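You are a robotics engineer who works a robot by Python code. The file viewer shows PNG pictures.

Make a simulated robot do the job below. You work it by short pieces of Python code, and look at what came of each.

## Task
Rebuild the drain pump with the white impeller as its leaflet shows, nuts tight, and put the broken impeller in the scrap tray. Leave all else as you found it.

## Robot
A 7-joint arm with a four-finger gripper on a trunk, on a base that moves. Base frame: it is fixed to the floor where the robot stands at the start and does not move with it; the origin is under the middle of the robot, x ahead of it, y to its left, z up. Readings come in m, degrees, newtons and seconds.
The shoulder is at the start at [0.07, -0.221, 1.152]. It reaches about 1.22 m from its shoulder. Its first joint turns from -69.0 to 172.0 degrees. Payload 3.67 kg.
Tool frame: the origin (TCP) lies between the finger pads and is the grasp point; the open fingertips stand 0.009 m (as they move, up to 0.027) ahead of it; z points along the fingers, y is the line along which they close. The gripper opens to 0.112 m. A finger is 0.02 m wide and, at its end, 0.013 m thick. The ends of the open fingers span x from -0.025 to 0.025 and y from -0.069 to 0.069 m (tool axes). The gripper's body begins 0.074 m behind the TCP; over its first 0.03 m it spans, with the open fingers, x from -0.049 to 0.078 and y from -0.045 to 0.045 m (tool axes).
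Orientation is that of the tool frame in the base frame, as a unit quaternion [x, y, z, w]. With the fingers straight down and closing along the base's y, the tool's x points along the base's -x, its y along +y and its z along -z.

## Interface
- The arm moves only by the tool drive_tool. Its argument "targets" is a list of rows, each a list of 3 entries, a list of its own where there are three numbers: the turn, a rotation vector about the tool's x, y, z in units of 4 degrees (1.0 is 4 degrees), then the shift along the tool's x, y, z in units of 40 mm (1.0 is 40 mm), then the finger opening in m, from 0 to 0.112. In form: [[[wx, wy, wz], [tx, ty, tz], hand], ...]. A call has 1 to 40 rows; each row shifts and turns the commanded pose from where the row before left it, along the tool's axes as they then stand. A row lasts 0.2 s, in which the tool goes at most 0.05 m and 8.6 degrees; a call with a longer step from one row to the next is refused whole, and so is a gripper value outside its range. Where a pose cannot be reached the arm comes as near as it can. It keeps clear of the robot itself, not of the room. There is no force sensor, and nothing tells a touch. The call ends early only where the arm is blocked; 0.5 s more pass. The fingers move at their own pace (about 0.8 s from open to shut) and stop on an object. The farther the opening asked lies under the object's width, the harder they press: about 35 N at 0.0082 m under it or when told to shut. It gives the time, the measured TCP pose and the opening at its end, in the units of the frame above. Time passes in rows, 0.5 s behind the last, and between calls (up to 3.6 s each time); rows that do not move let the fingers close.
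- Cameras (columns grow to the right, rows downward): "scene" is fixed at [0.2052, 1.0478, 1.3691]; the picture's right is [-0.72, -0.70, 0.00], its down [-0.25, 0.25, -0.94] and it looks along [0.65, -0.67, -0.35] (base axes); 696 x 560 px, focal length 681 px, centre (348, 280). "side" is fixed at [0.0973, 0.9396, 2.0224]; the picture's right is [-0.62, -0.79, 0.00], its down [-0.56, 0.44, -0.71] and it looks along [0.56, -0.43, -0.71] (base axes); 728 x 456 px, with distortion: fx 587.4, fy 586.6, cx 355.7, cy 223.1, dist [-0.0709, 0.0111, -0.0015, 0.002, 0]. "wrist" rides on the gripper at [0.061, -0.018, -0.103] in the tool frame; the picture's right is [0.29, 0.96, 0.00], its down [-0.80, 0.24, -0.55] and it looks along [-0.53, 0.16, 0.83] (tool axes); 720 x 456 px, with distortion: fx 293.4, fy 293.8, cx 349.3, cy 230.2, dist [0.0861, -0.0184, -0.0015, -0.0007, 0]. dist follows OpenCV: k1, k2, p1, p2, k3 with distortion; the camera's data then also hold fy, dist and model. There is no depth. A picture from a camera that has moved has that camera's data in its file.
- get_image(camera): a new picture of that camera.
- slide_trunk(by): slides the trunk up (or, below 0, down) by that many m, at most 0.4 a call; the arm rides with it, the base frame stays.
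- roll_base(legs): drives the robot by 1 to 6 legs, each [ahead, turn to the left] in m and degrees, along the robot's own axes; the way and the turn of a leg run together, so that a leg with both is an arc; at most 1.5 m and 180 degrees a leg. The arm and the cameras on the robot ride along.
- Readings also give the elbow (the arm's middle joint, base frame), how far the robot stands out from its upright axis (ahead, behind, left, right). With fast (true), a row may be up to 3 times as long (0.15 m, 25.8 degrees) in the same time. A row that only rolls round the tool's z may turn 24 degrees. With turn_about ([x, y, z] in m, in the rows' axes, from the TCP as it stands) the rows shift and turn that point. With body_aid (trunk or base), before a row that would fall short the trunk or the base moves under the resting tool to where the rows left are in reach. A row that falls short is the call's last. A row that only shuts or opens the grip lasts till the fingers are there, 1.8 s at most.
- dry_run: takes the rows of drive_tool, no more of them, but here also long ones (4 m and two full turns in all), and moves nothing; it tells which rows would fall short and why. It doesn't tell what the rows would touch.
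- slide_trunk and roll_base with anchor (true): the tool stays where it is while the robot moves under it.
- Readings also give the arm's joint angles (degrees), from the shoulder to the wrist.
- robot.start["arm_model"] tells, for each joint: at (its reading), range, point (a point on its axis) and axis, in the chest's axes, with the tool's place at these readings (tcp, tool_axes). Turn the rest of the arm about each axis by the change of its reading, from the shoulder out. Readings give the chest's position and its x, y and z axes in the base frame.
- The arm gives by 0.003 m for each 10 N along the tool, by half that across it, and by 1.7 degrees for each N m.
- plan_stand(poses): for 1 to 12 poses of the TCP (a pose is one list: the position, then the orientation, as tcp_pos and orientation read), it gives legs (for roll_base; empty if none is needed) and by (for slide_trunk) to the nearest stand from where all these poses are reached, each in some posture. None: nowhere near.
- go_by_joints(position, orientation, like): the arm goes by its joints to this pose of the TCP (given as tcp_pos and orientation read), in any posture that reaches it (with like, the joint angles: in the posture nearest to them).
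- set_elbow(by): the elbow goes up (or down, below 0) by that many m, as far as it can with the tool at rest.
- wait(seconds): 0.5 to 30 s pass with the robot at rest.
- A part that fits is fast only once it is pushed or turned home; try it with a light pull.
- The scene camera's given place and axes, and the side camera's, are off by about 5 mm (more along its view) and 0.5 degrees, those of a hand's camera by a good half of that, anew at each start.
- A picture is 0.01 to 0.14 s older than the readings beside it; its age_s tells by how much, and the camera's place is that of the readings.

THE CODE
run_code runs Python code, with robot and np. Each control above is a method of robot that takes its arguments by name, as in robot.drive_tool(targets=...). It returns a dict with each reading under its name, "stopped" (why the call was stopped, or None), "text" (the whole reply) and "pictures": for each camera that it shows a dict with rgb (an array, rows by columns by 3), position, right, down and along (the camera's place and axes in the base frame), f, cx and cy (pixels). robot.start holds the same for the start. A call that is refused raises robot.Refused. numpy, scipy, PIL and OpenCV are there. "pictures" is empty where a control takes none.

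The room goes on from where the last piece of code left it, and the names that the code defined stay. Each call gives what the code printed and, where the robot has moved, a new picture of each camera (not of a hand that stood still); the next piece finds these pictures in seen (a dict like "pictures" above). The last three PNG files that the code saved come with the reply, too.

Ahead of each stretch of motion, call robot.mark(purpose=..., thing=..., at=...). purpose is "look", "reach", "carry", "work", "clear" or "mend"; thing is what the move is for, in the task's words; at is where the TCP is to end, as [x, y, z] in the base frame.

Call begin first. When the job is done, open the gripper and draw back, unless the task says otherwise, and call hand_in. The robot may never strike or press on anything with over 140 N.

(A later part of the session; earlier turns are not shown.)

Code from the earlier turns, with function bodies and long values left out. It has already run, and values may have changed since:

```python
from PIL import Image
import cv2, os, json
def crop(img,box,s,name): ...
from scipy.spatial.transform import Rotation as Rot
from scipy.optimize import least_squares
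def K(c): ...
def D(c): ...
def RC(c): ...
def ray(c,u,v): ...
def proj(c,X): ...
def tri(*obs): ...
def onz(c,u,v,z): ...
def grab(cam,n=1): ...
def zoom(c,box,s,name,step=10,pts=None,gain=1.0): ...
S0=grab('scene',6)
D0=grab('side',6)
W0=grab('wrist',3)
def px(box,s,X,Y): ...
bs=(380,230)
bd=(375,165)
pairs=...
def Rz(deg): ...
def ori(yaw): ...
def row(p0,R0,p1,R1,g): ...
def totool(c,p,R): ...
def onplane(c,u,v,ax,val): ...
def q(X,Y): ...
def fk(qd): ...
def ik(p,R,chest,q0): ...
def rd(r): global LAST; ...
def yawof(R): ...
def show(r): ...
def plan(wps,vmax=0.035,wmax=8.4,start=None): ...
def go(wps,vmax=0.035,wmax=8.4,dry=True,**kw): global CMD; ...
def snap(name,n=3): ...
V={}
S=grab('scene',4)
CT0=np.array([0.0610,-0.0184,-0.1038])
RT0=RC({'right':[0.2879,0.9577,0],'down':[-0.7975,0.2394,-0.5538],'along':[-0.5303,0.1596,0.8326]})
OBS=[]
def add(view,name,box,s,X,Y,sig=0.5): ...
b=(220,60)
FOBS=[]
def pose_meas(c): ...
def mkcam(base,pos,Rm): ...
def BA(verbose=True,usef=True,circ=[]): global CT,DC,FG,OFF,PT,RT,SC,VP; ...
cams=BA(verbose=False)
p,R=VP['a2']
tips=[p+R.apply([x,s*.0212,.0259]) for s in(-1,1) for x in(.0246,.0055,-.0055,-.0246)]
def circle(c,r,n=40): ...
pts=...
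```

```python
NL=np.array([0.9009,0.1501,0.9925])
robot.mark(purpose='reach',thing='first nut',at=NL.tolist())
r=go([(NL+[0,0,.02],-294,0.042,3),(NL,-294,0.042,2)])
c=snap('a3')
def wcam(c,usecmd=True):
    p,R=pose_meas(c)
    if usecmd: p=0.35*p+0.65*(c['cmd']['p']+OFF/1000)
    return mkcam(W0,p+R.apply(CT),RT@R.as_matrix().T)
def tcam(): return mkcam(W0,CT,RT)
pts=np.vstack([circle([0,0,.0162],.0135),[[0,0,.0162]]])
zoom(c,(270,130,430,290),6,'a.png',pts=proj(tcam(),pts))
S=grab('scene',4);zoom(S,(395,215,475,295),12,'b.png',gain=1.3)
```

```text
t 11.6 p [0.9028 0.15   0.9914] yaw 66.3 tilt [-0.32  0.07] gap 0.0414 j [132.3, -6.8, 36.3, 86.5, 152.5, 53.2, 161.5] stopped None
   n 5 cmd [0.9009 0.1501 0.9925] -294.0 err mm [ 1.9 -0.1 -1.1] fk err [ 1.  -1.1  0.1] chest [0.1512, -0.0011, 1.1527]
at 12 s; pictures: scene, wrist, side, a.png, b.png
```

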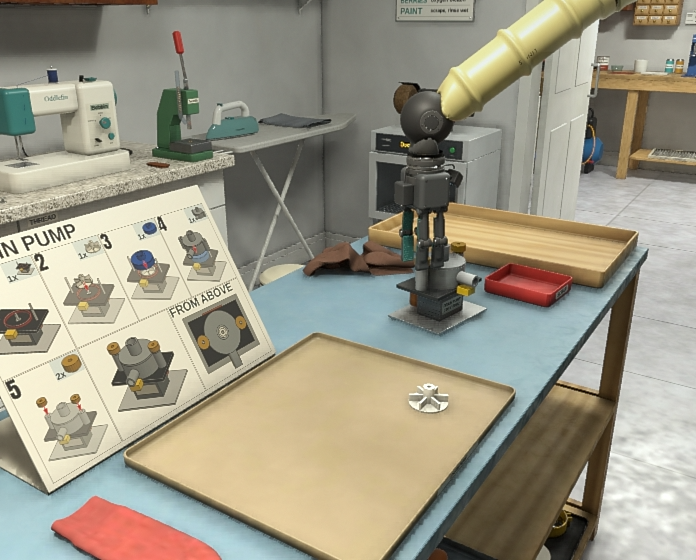

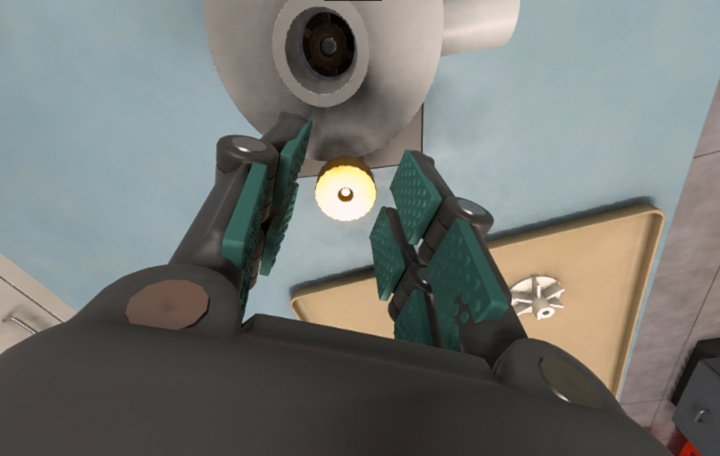

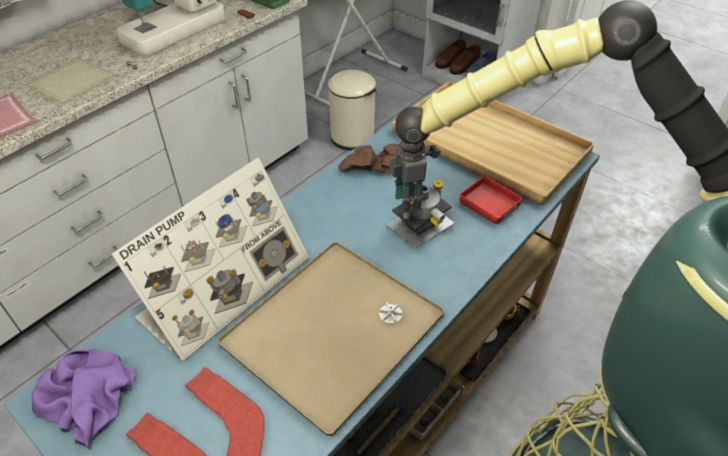

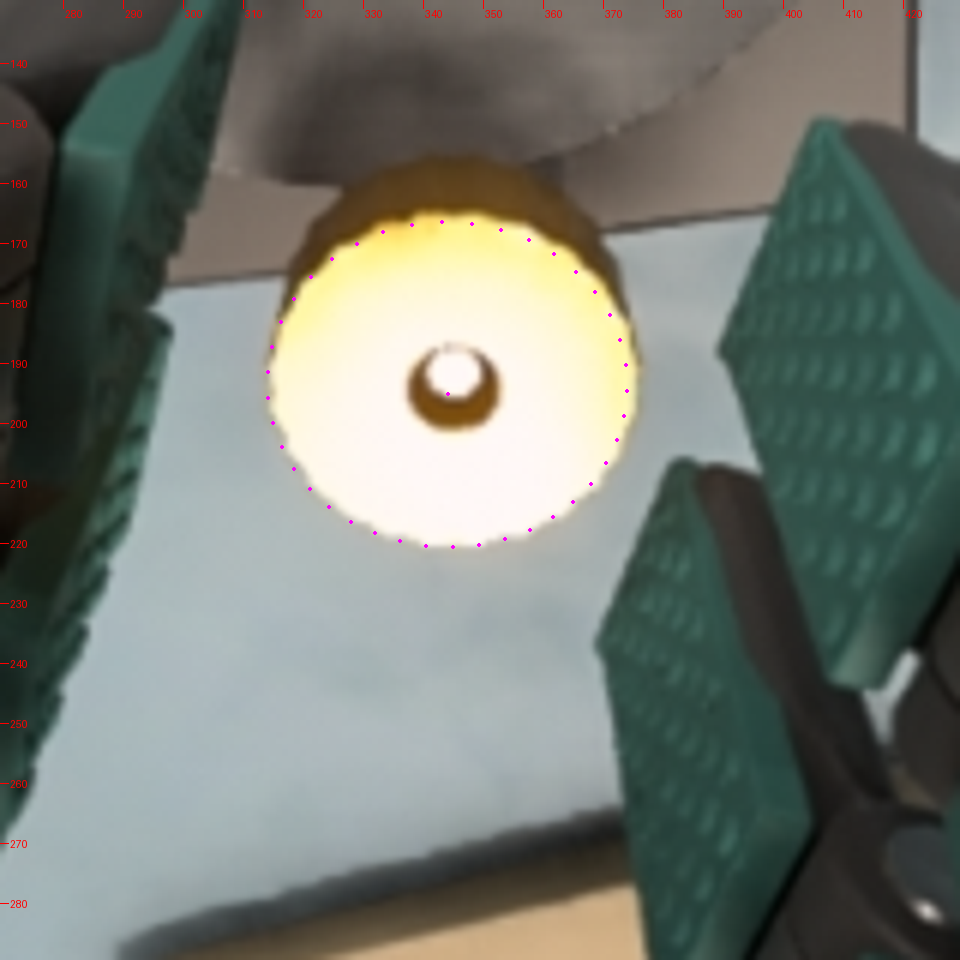

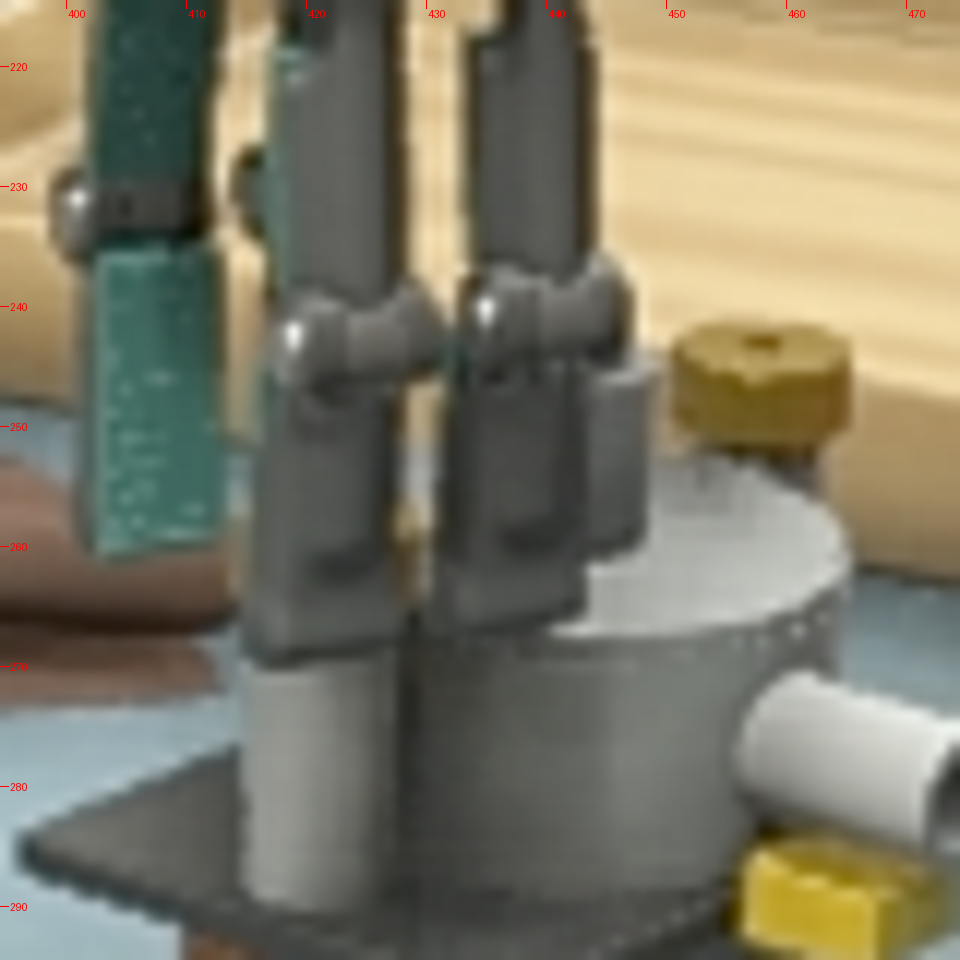

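```python
robot.mark(purpose='work',thing='first nut',at=NL.tolist())
r=go([(NL,-294,0.0),(NL,-234,0.0,4)])
c=snap('a4');c['loaded']=True
zoom(c,(270,130,430,290),6,'a.png',pts=proj(tcam(),pts))
S=grab('scene',4);zoom(S,(380,200,500,345),7,'b.png',gain=1.3)
```

```text
t 13.3 p [0.9026 0.1504 0.9912] yaw 126.3 tilt [-0.21 -0.15] gap 0.0253 j [125.6, 0.6, 47.4, 86.5, 135.6, 59.5, 112.3] stopped None
   n 5 cmd [0.9009 0.1501 0.9925] -234.0 err mm [ 1.7  0.3 -1.3] fk err [ 1.3  0.2 -0.8] chest [0.1508, 0.0002, 1.152]
at 13 s; pictures: scene, wrist, side, a.png, b.png
```

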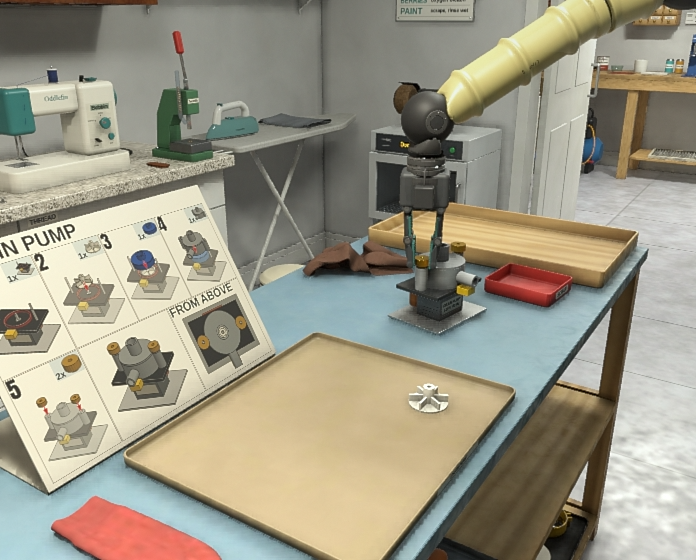

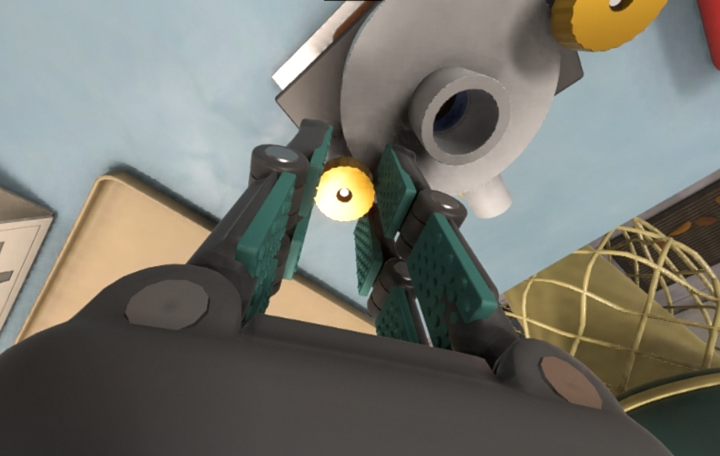

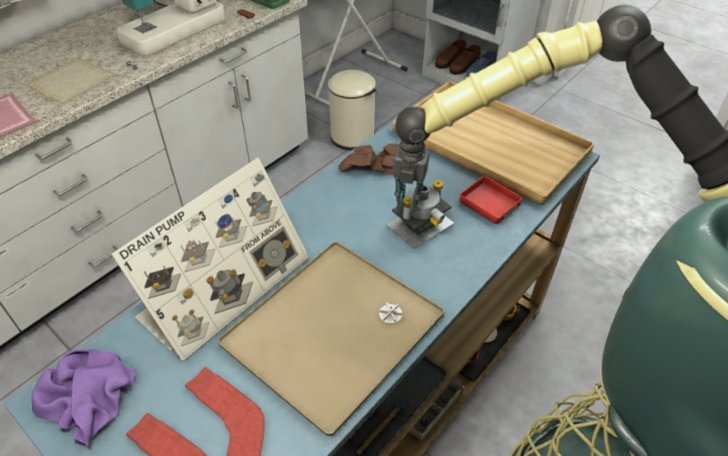

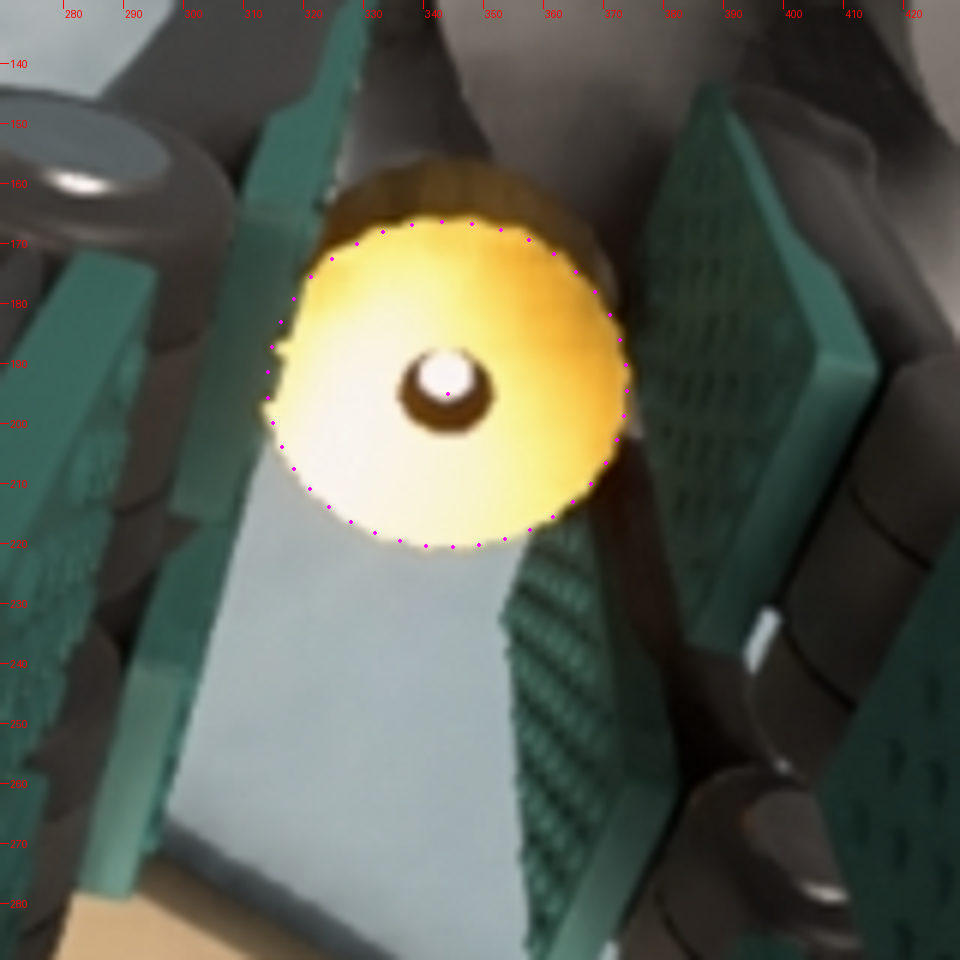

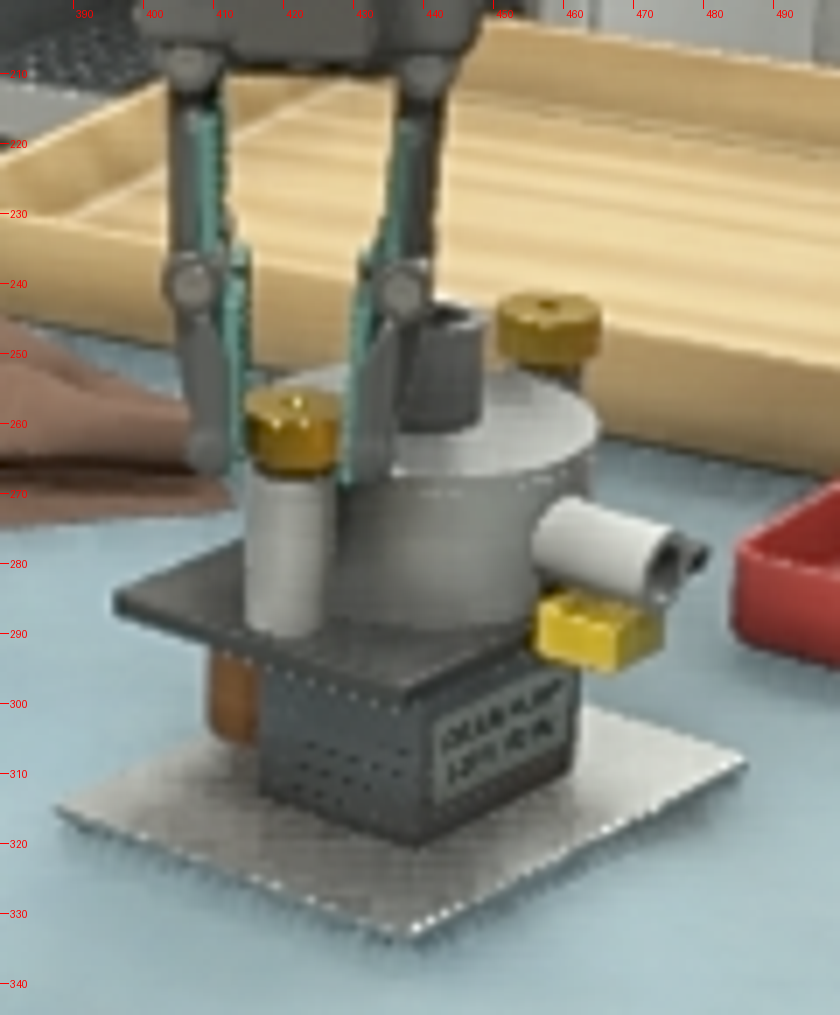

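```python
r=go([(NL,-90,0.0,7)])
c=snap('a5');c['loaded']=True
zoom(c,(300,150,390,240),10,'a.png',pts=proj(tcam(),pts))
S=grab('scene',4);zoom(S,(380,200,500,345),7,'b.png',gain=1.3)
```

```text
t 15.4 p [0.9033 0.1501 0.9916] yaw -90.0 tilt [0.16 0.  ] gap 0.0253 j [111.9, 9.5, 67.5, 86.6, 113.4, 73.9, -20.5] stopped None
   n 7 cmd [0.9009 0.1501 0.9925] -90.0 err mm [ 2.4  0.  -0.9] fk err [ 2.4 -0.  -0.2] chest [0.1513, 0.0001, 1.1517]
at 15 s; pictures: scene, wrist, side, a.png, b.png
```

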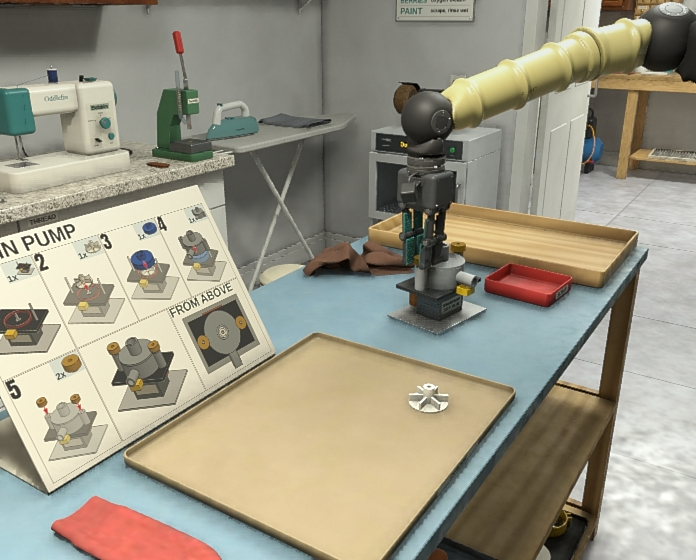

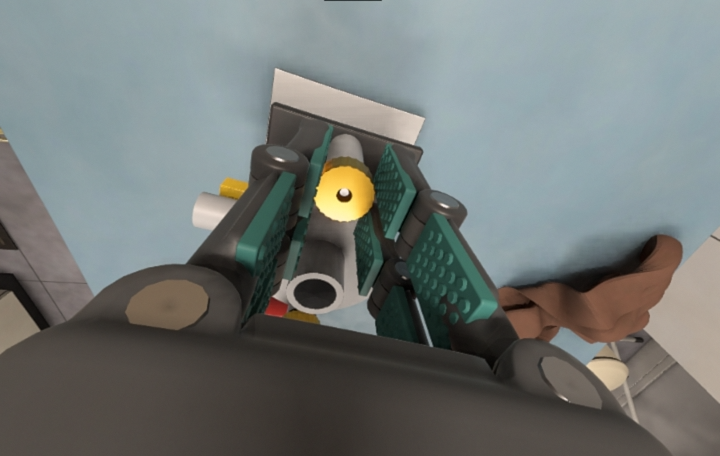

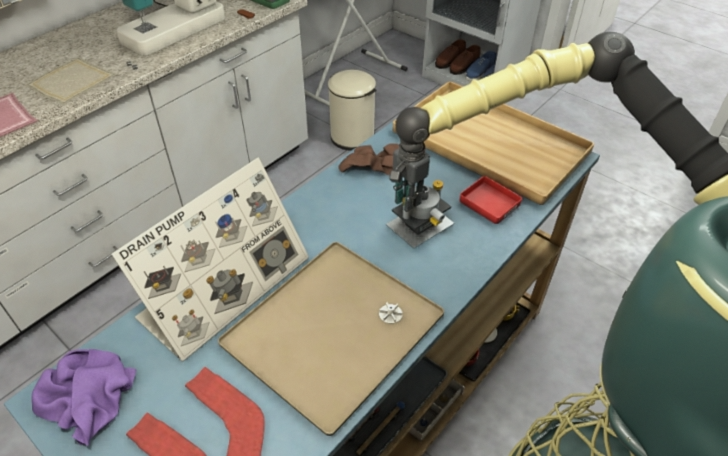

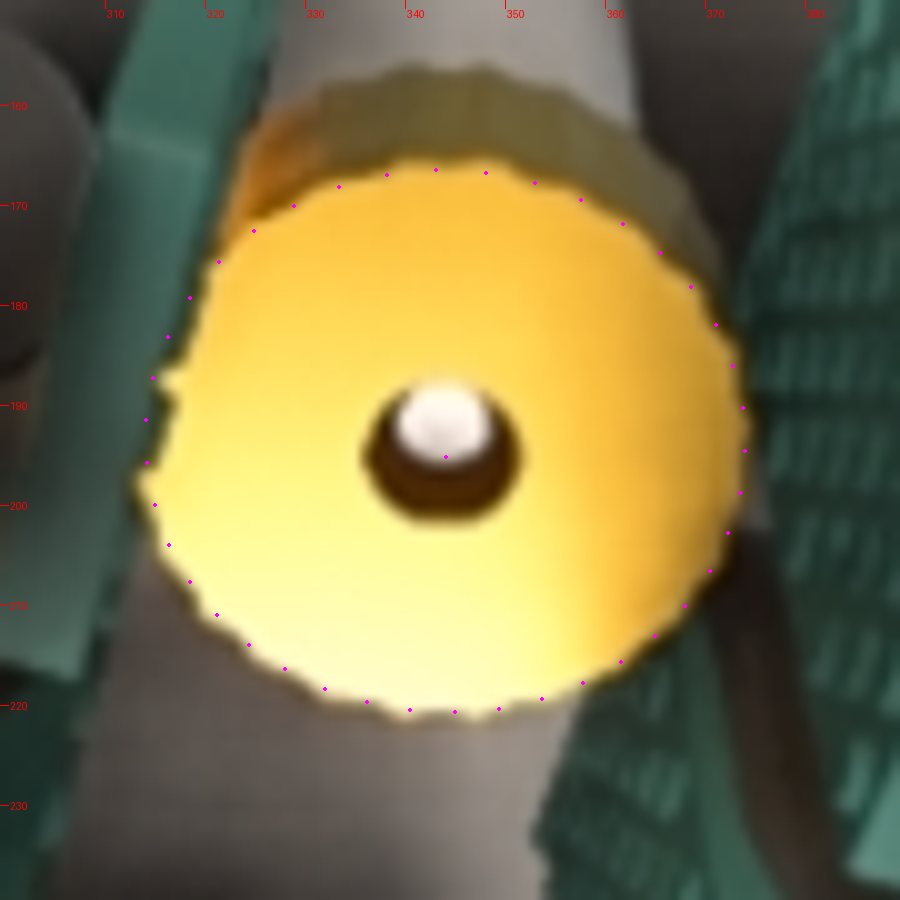

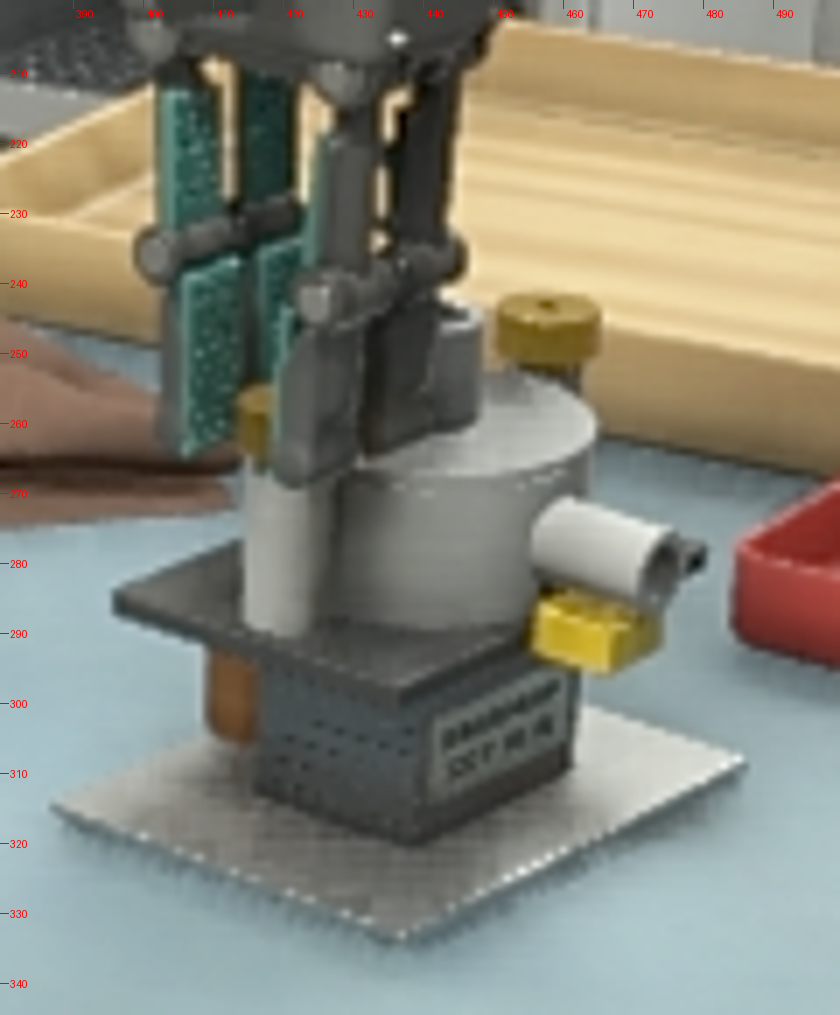

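```python
from scipy.ndimage import map_coordinates
def samp(img,uv): return map_coordinates(img.astype(float),[uv[:,1],uv[:,0]],order=3,mode='nearest')
def knurl(c,zt=.0162,ctr=(0,0)):
    g=c['rgb'][...,0].astype(float)
    a=np.radians(np.r_[np.arange(-50,50,1.),np.arange(130,230,1.)])
    rs=np.linspace(.012,.0155,36);out=[]
    for t in a:
        uv=proj(tcam(),np.c_[ctr[0]+rs*np.cos(t),ctr[1]+rs*np.sin(t),0*rs+zt])
        s=samp(c['rgb'][...,0].astype(float)-0.0*c['rgb'][...,2],uv);d=np.abs(np.diff(s));d=d**3;out.append((d*(rs[1:]+rs[:-1])/2).sum()/d.sum())
    out=np.array(out)
    for h in(slice(0,100),slice(100,200)): out[h]-=np.polyval(np.polyfit(a[h],out[h],3),a[h])
    return {n:(round(abs((out*np.exp(-1j*n*a)).mean())*2000,3),round(np.degrees(np.angle((out*np.exp(-1j*n*a)).mean()))/n,1)) for n in(16,18,20,22,24,26,28,30)}
for k in('a3','a4','a5'):print(k,knurl(V[k]))
def shift(A,B,box):
    x0,y0,x1,y1=box
    a=cv2.GaussianBlur(cv2.cvtColor(A['rgb'],cv2.COLOR_RGB2GRAY).astype(np.float32),(0,0),.8);b=cv2.GaussianBlur(cv2.cvtColor(B['rgb'],cv2.COLOR_RGB2GRAY).astype(np.float32),(0,0),.8)
    M=np.array([[1,0,x0],[0,1,y0]],np.float32)
    cc,M=cv2.findTransformECC(a[y0:y1,x0:x1],b,M,cv2.MOTION_TRANSLATION,(3,100,1e-6),None,1)
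    return np.array([M[0,2]-x0,M[1,2]-y0]),round(cc,3)
BOX={'c1':(383,308,403,324),'c2':(428,326,450,340),'c3':(472,300,492,316),'yel':(453,283,478,298),'ref':(480,260,575,308)}
def pumpshift(S,ref=None):
    for k,b in BOX.items(): print(k,*shift(ref or S0,S,b),end=' | ')
    print()
pumpshift(S)
```

```text
a3 {16: (np.float64(0.016), np.float64(-5.8)), 18: (np.float64(0.005), np.float64(4.6)), 20: (np.float64(0.01), np.float64(-7.5)), 22: (np.float64(0.06), np.float64(-6.0)), 24: (np.float64(0.092), np.float64(-5.8)), 26: (np.float64(0.069), np.float64(-6.0)), 28: (np.float64(0.027), np.float64(6.1)), 30: (np.float64(0.006), np.float64(3.7))}
a4 {16: (np.float64(0.053), np.float64(-5.9)), 18: (np.float64(0.049), np.float64(0.2)), 20: (np.float64(0.049), np.float64(5.1)), 22: (np.float64(0.118), np.float64(-7.6)), 24: (np.float64(0.166), np.float64(-5.8)), 26: (np.float64(0.071), np.float64(-4.8)), 28: (np.float64(0.045), np.float64(2.7)), 30: (np.float64(0.039), np.float64(3.3))}
a5 {16: (np.float64(0.01), np.float64(-11.2)), 18: (np.float64(0.054), np.float64(3.1)), 20: (np.float64(0.042), np.float64(5.4)), 22: (np.float64(0.118), np.float64(-7.6)), 24: (np.float64(0.163), np.float64(-6.6)), 26: (np.float64(0.084), np.float64(-6.4)), 28: (np.float64(0.021), np.float64(3.1)), 30: (np.float64(0.015), np.float64(-0.3))}
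c1 [-0.5313 -0.045 ] 0.996 | c2 [-0.3947 -0.3786] 0.978 | c3 [-0.3921  0.1457] 0.993 | yel [-0.4461  0.0932] 0.984 | ref [-0.0775 -0.1827] 0.969 |
at 15 s; pictures: none, as the robot has not moved
```

```python
NL2=NL+[0,0,.0008]
r=go([(NL2,-82,0.0,1),(NL2,52,0.0,6)])
c=snap('a6');c['loaded']=True
zoom(c,(300,150,390,240),10,'a.png',pts=proj(tcam(),pts))
S=grab('scene',4);zoom(S,(380,200,500,345),7,'b.png',gain=1.3);pumpshift(S);print(knurl(c)[24])
```

```text
t 17.2 p [0.9036 0.15   0.992 ] yaw 52.2 tilt [-0.2   0.16] gap 0.0248 j [102.9, 12.1, 79.8, 86.5, 103.2, 83.3, -159.7] stopped None
   n 7 cmd [0.9009 0.1501 0.9933] 52.0 err mm [ 2.7 -0.1 -1.3] fk err [2.4 0.8 0.5] chest [0.1516, 0.0001, 1.1523]
c1 [-0.6407 -0.0711] 0.994 | c2 [-0.5263 -0.0837] 0.977 | c3 [-0.3899  0.1529] 0.991 | yel [-0.47   0.145] 0.983 | ref [-0.0724 -0.1939] 0.966 | 
(np.float64(0.119), np.float64(-6.1))
at 17 s; pictures: scene, wrist, side, a.png, b.png
```

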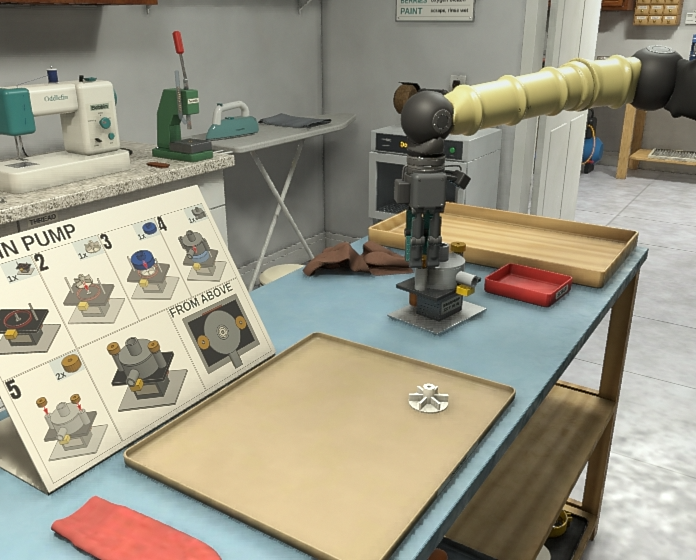

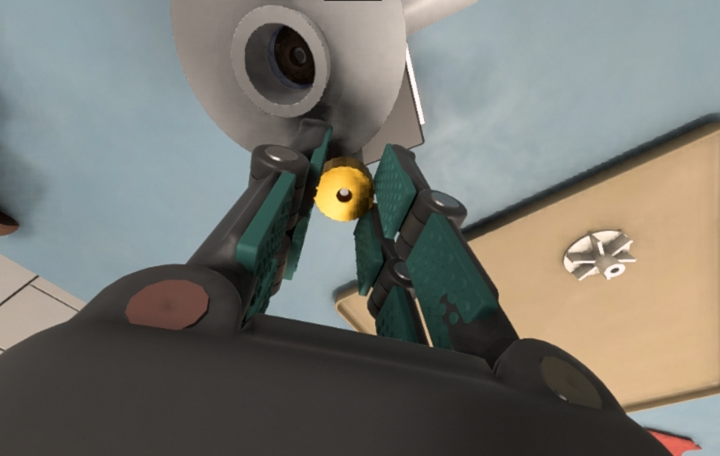

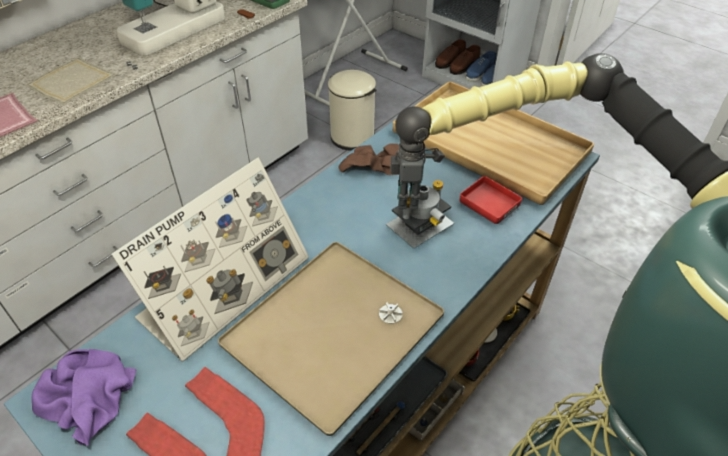

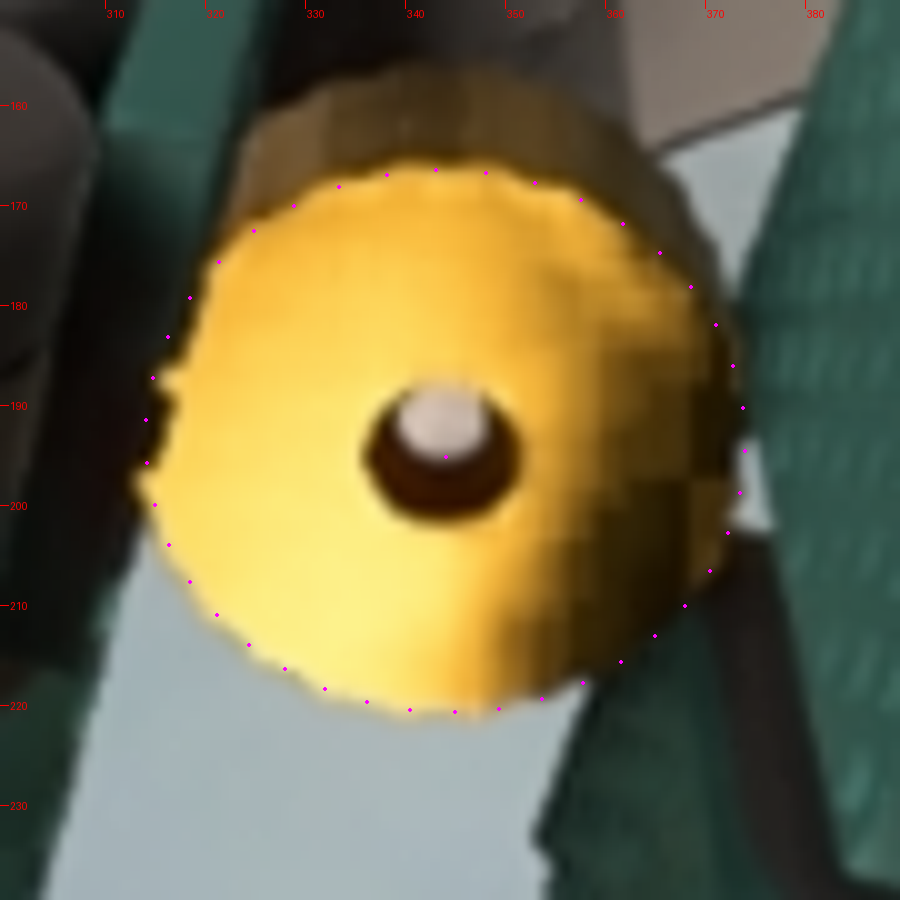

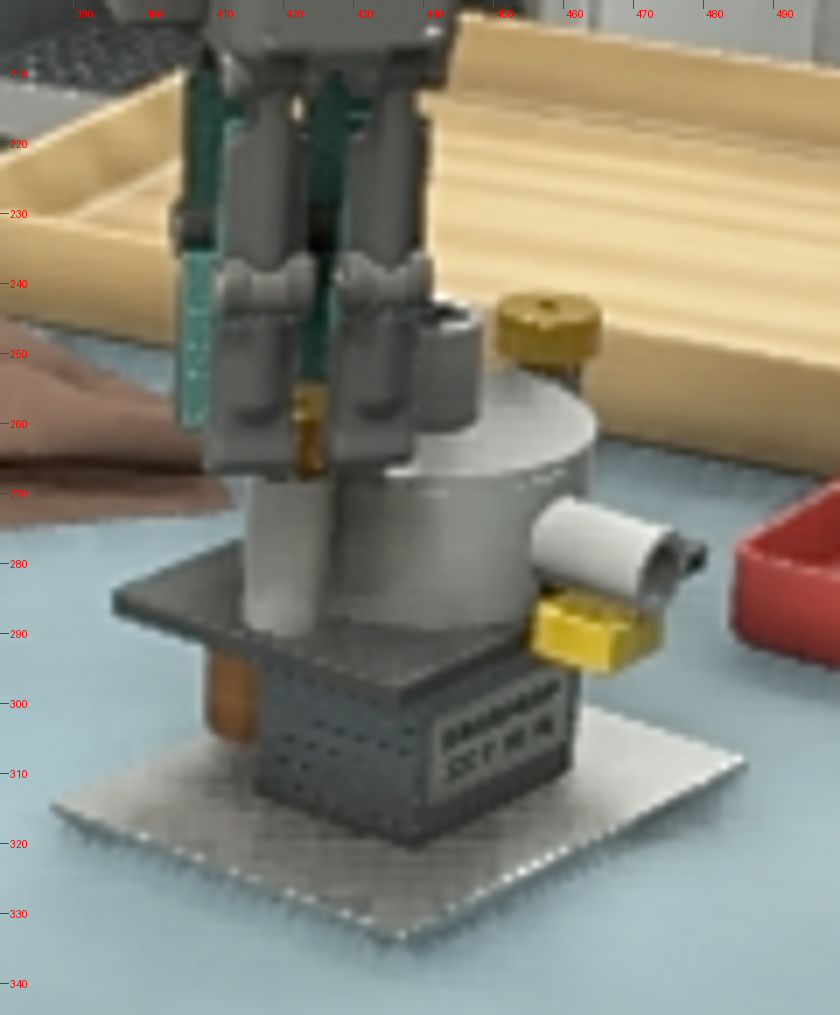

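```python
r=go([(NL2+[0,0,.0025],52,0.0,2)])
c=snap('a7');c['loaded']=True
zoom(c,(300,150,390,240),10,'a.png',pts=proj(tcam(),pts))
S=grab('scene',4);zoom(S,(380,200,500,345),7,'b.png',gain=1.3);pumpshift(S);print(shift(V['a6'],c,(225,0,335,110)))
```

```text
t 17.6 p [0.9036 0.15   0.992 ] yaw 52.2 tilt [-0.2   0.16] gap 0.0248 j [102.9, 12.1, 79.8, 86.5, 103.2, 83.3, -159.7] stopped None
   n 2 cmd [0.9009 0.1501 0.9958] 52.0 err mm [ 2.7 -0.1 -3.8] fk err [ 2.6  0.8 -2.5] chest [0.1519, 0.0001, 1.1521]
c1 [-0.6254 -0.0799] 0.994 | c2 [-0.5651 -0.07  ] 0.978 | c3 [-0.3963  0.1554] 0.991 | yel [-0.4577  0.146 ] 0.983 | ref [-0.0851 -0.2097] 0.966 | 
(array([ 0.5986, -0.3096], dtype=float32), 0.996)
at 18 s; pictures: scene, wrist, side, a.png, b.png
```

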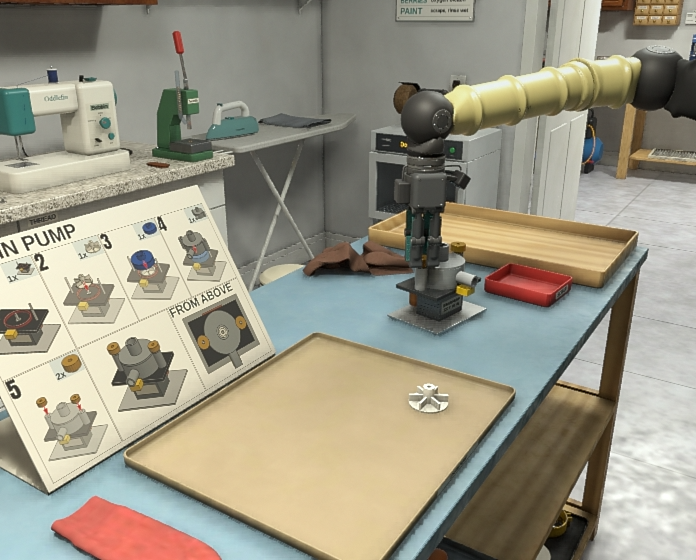

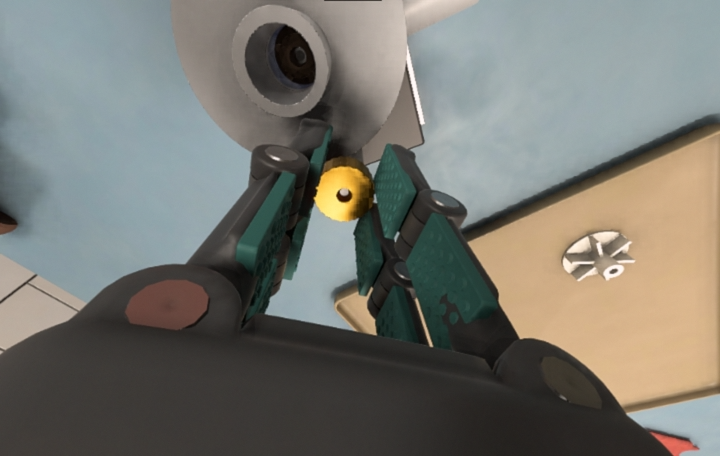

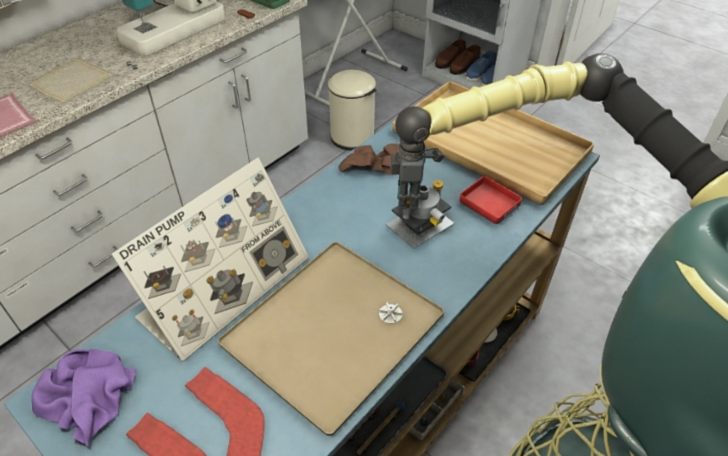

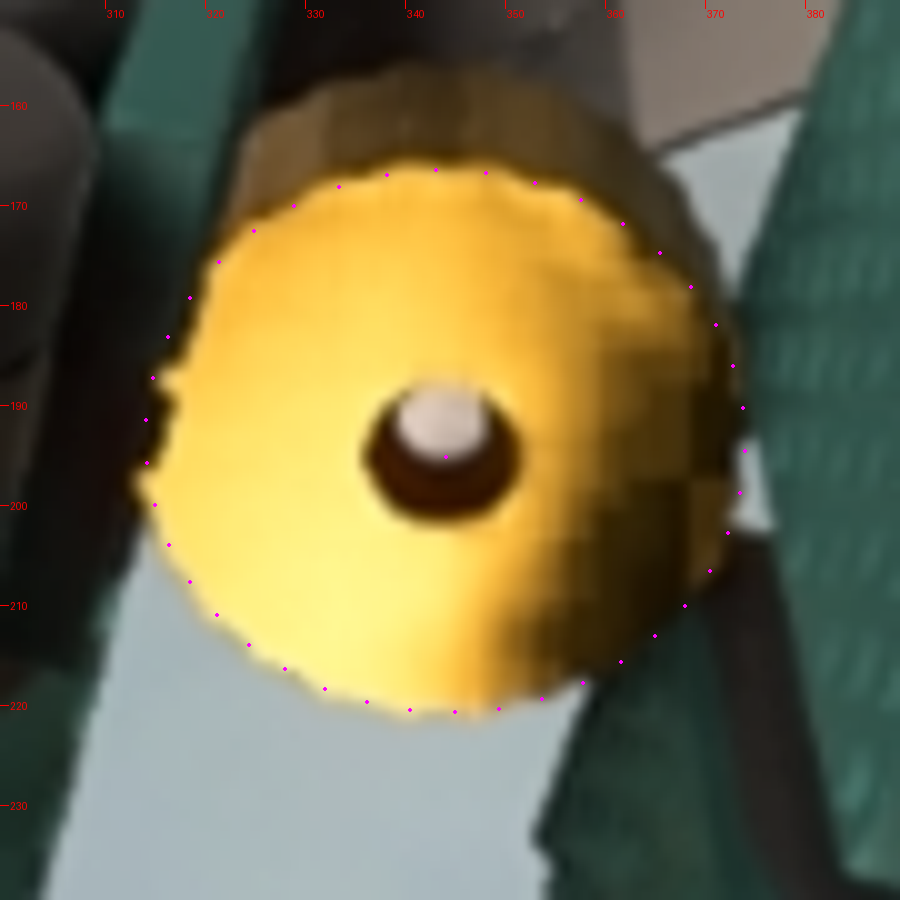

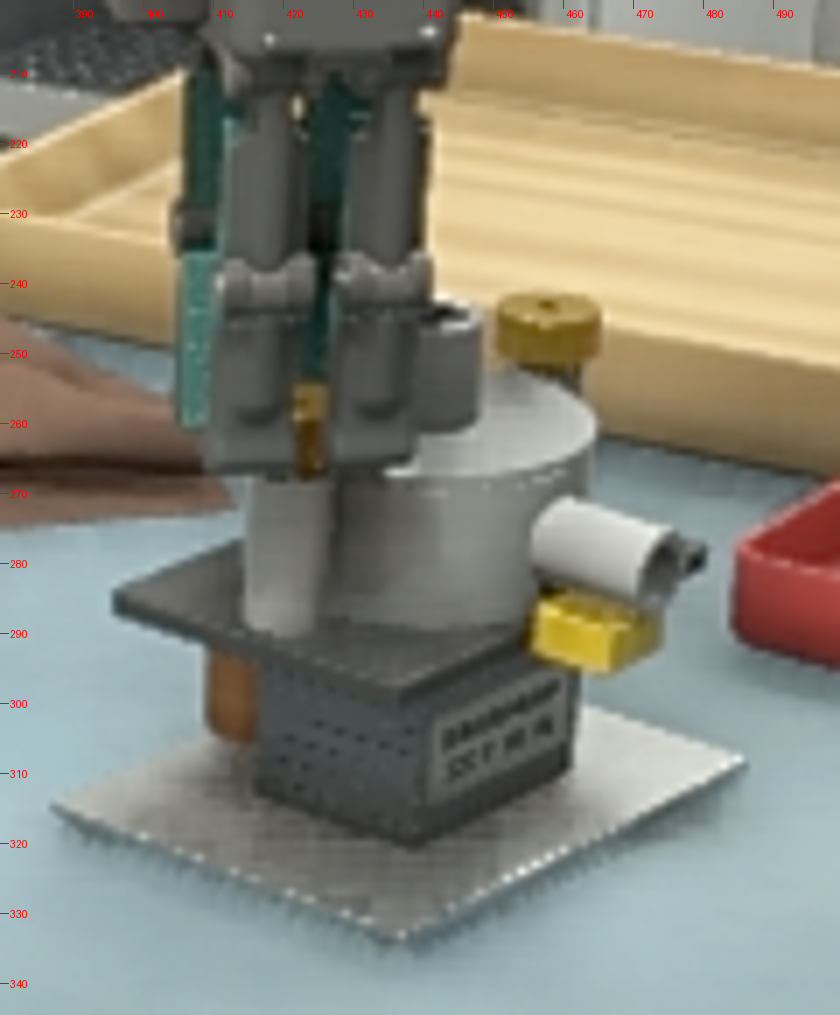

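```python
robot.mark(purpose='work',thing='first nut',at=NL2.tolist())
UP=np.array([0,0,.024])
r=go([(NL2,52,0.036),(NL2+UP,44,0.036,2),(NL2+UP,-286,0.036),(NL2,-294,0.036,2)])
c=snap('a8')
zoom(c,(300,150,390,240),10,'a.png',pts=proj(tcam(),pts))
S=grab('scene',4);pumpshift(S);print(knurl(c)[24])
```

```text
t 22.1 p [0.9045 0.1507 0.9927] yaw 65.9 tilt [0.03 0.16] gap 0.0361 j [133.0, -7.9, 34.9, 86.4, 154.7, 52.4, 160.4] stopped None
   n 20 cmd [0.9009 0.1501 0.9933] -294.0 err mm [ 3.6  0.6 -0.6] fk err [ 2.7  1.  -1.8] chest [0.1516, 0.0005, 1.1522]
c1 [-0.5396 -0.0562] 0.996 | c2 [-0.3957 -0.3845] 0.978 | c3 [-0.4063  0.1496] 0.993 | yel [-0.4645  0.1144] 0.982 | ref [-0.0316 -0.2577] 0.963 | 
(np.float64(0.115), np.float64(-5.7))
at 22 s; pictures: scene, wrist, side, a.png
```

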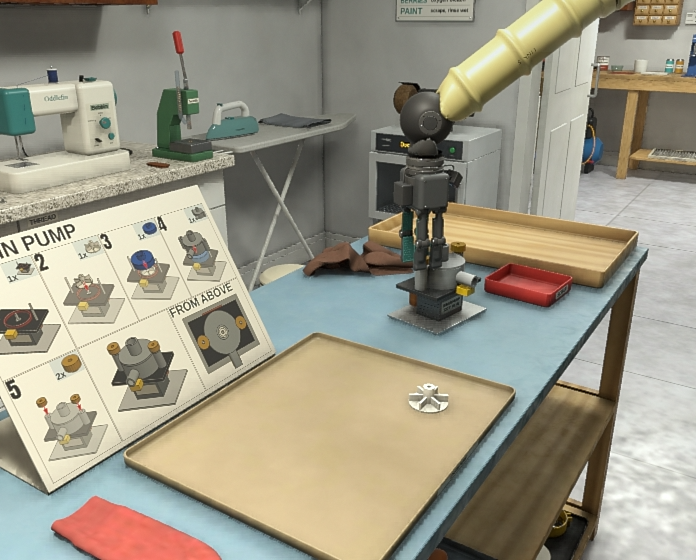

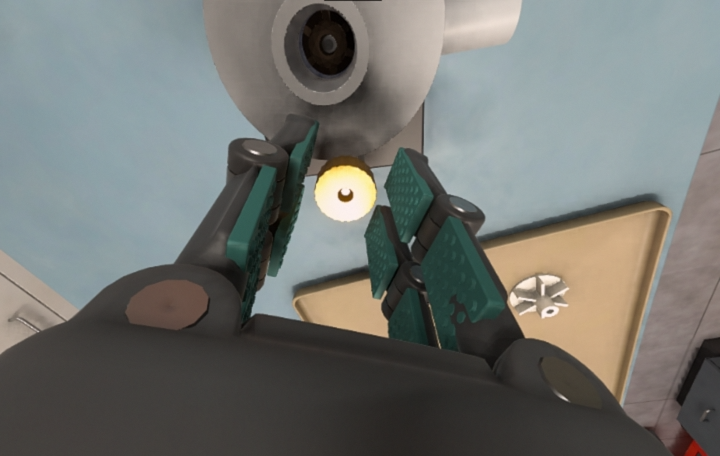

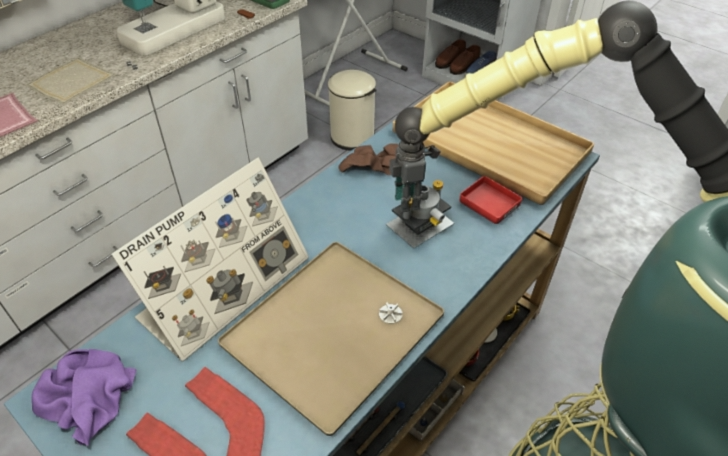

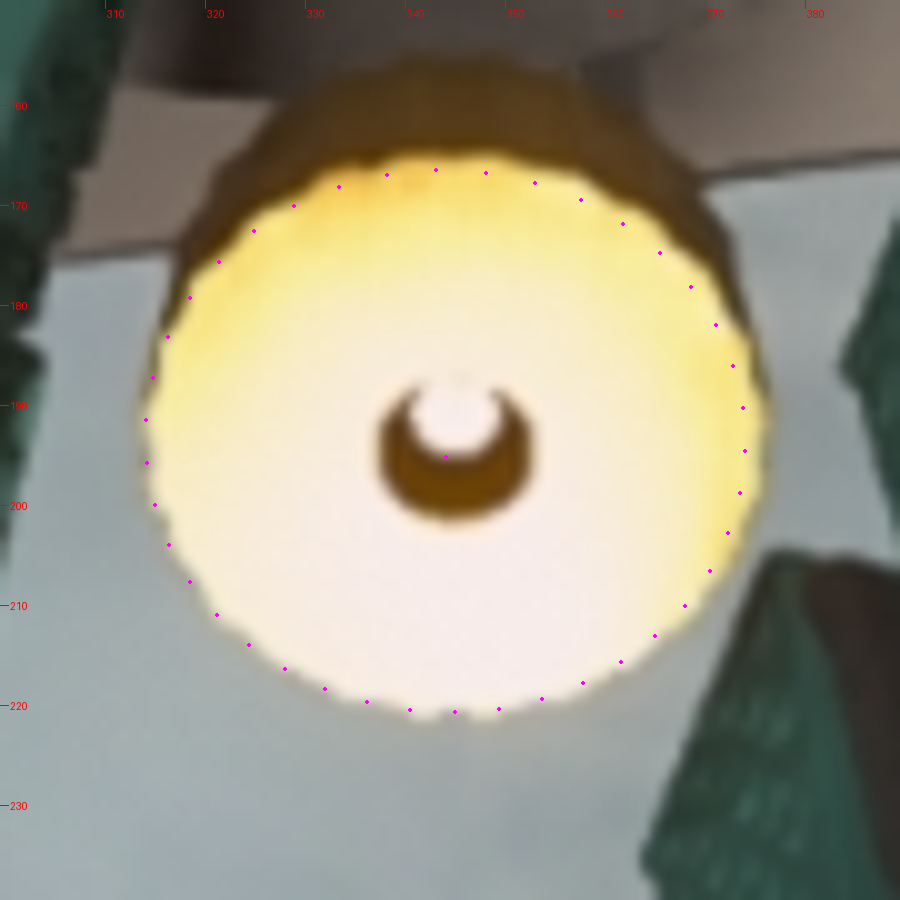

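```python
def crescent(c,u=344,v=195):
    a=c['rgb'][v-12:v+13,u-12:u+13,1].astype(float)
    return Image.fromarray(c['rgb'][v-20:v+20,u-20:u+20]).resize((320,320),Image.BICUBIC)
def strip(keys,name):
    im=Image.new('RGB',(320*len(keys),320))
    for i,k in enumerate(keys): im.paste(crescent(V[k]),(320*i,0))
    im.save(name)
NL3=NL2+[0,0,.0025]
r=go([(NL2,-294,0.0),(NL3,-286,0.0),(NL3,-180,0.0)]);snap('a9')['loaded']=True
r=go([(NL3,-64,0.0)]);snap('a10')['loaded']=True
r=go([(NL3,52,0.0)]);c=snap('a11');c['loaded']=True
strip(['a7','a9','a10','a11'],'a.png')
S=grab('scene',4);zoom(S,(380,200,500,345),7,'b.png',gain=1.3);pumpshift(S);print(knurl(c)[24])
```

```text
t 24.4 p [0.904  0.1509 0.9931] yaw -179.8 tilt [0.11 0.  ] gap 0.0251 j [119.1, 5.7, 57.3, 86.6, 123.6, 66.2, 64.8] stopped None
   n 7 cmd [0.9009 0.1501 0.9958] -180.0 err mm [ 3.1  0.8 -2.7] fk err [ 2.6  1.  -3.6] chest [0.152, 0.0005, 1.1525]
t 25.8 p [0.9038 0.1509 0.9921] yaw -64.0 tilt [0.22 0.13] gap 0.0251 j [109.1, 10.5, 71.3, 86.6, 110.0, 76.7, -45.3] stopped None
   n 5 cmd [0.9009 0.1501 0.9958] -64.0 err mm [ 2.9  0.8 -3.7] fk err [ 2.5 -0.4 -3.6] chest [0.1517, -0.001, 1.1524]
t 27.2 p [0.9034 0.1502 0.9917] yaw 52.3 tilt [-0.05  0.36] gap 0.0251 j [102.4, 12.2, 80.4, 86.5, 102.7, 83.7, -159.6] stopped None
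   n 5 cmd [0.9009 0.1501 0.9958] 52.0 err mm [ 2.5  0.1 -4.1] fk err [ 2.4 -0.2 -3. ] chest [0.1516, -0.0008, 1.1523]
c1 [-1.0145  0.1694] 0.994 | c2 [-1.8099  0.5328] 0.98 | c3 [-0.6244  0.2706] 0.99 | yel [-0.9771  0.2577] 0.982 | ref [-0.0814 -0.1654] 0.966 | 
(np.float64(0.162), np.float64(-4.3))
at 27 s; pictures: scene, wrist, side, a.png, b.png
```

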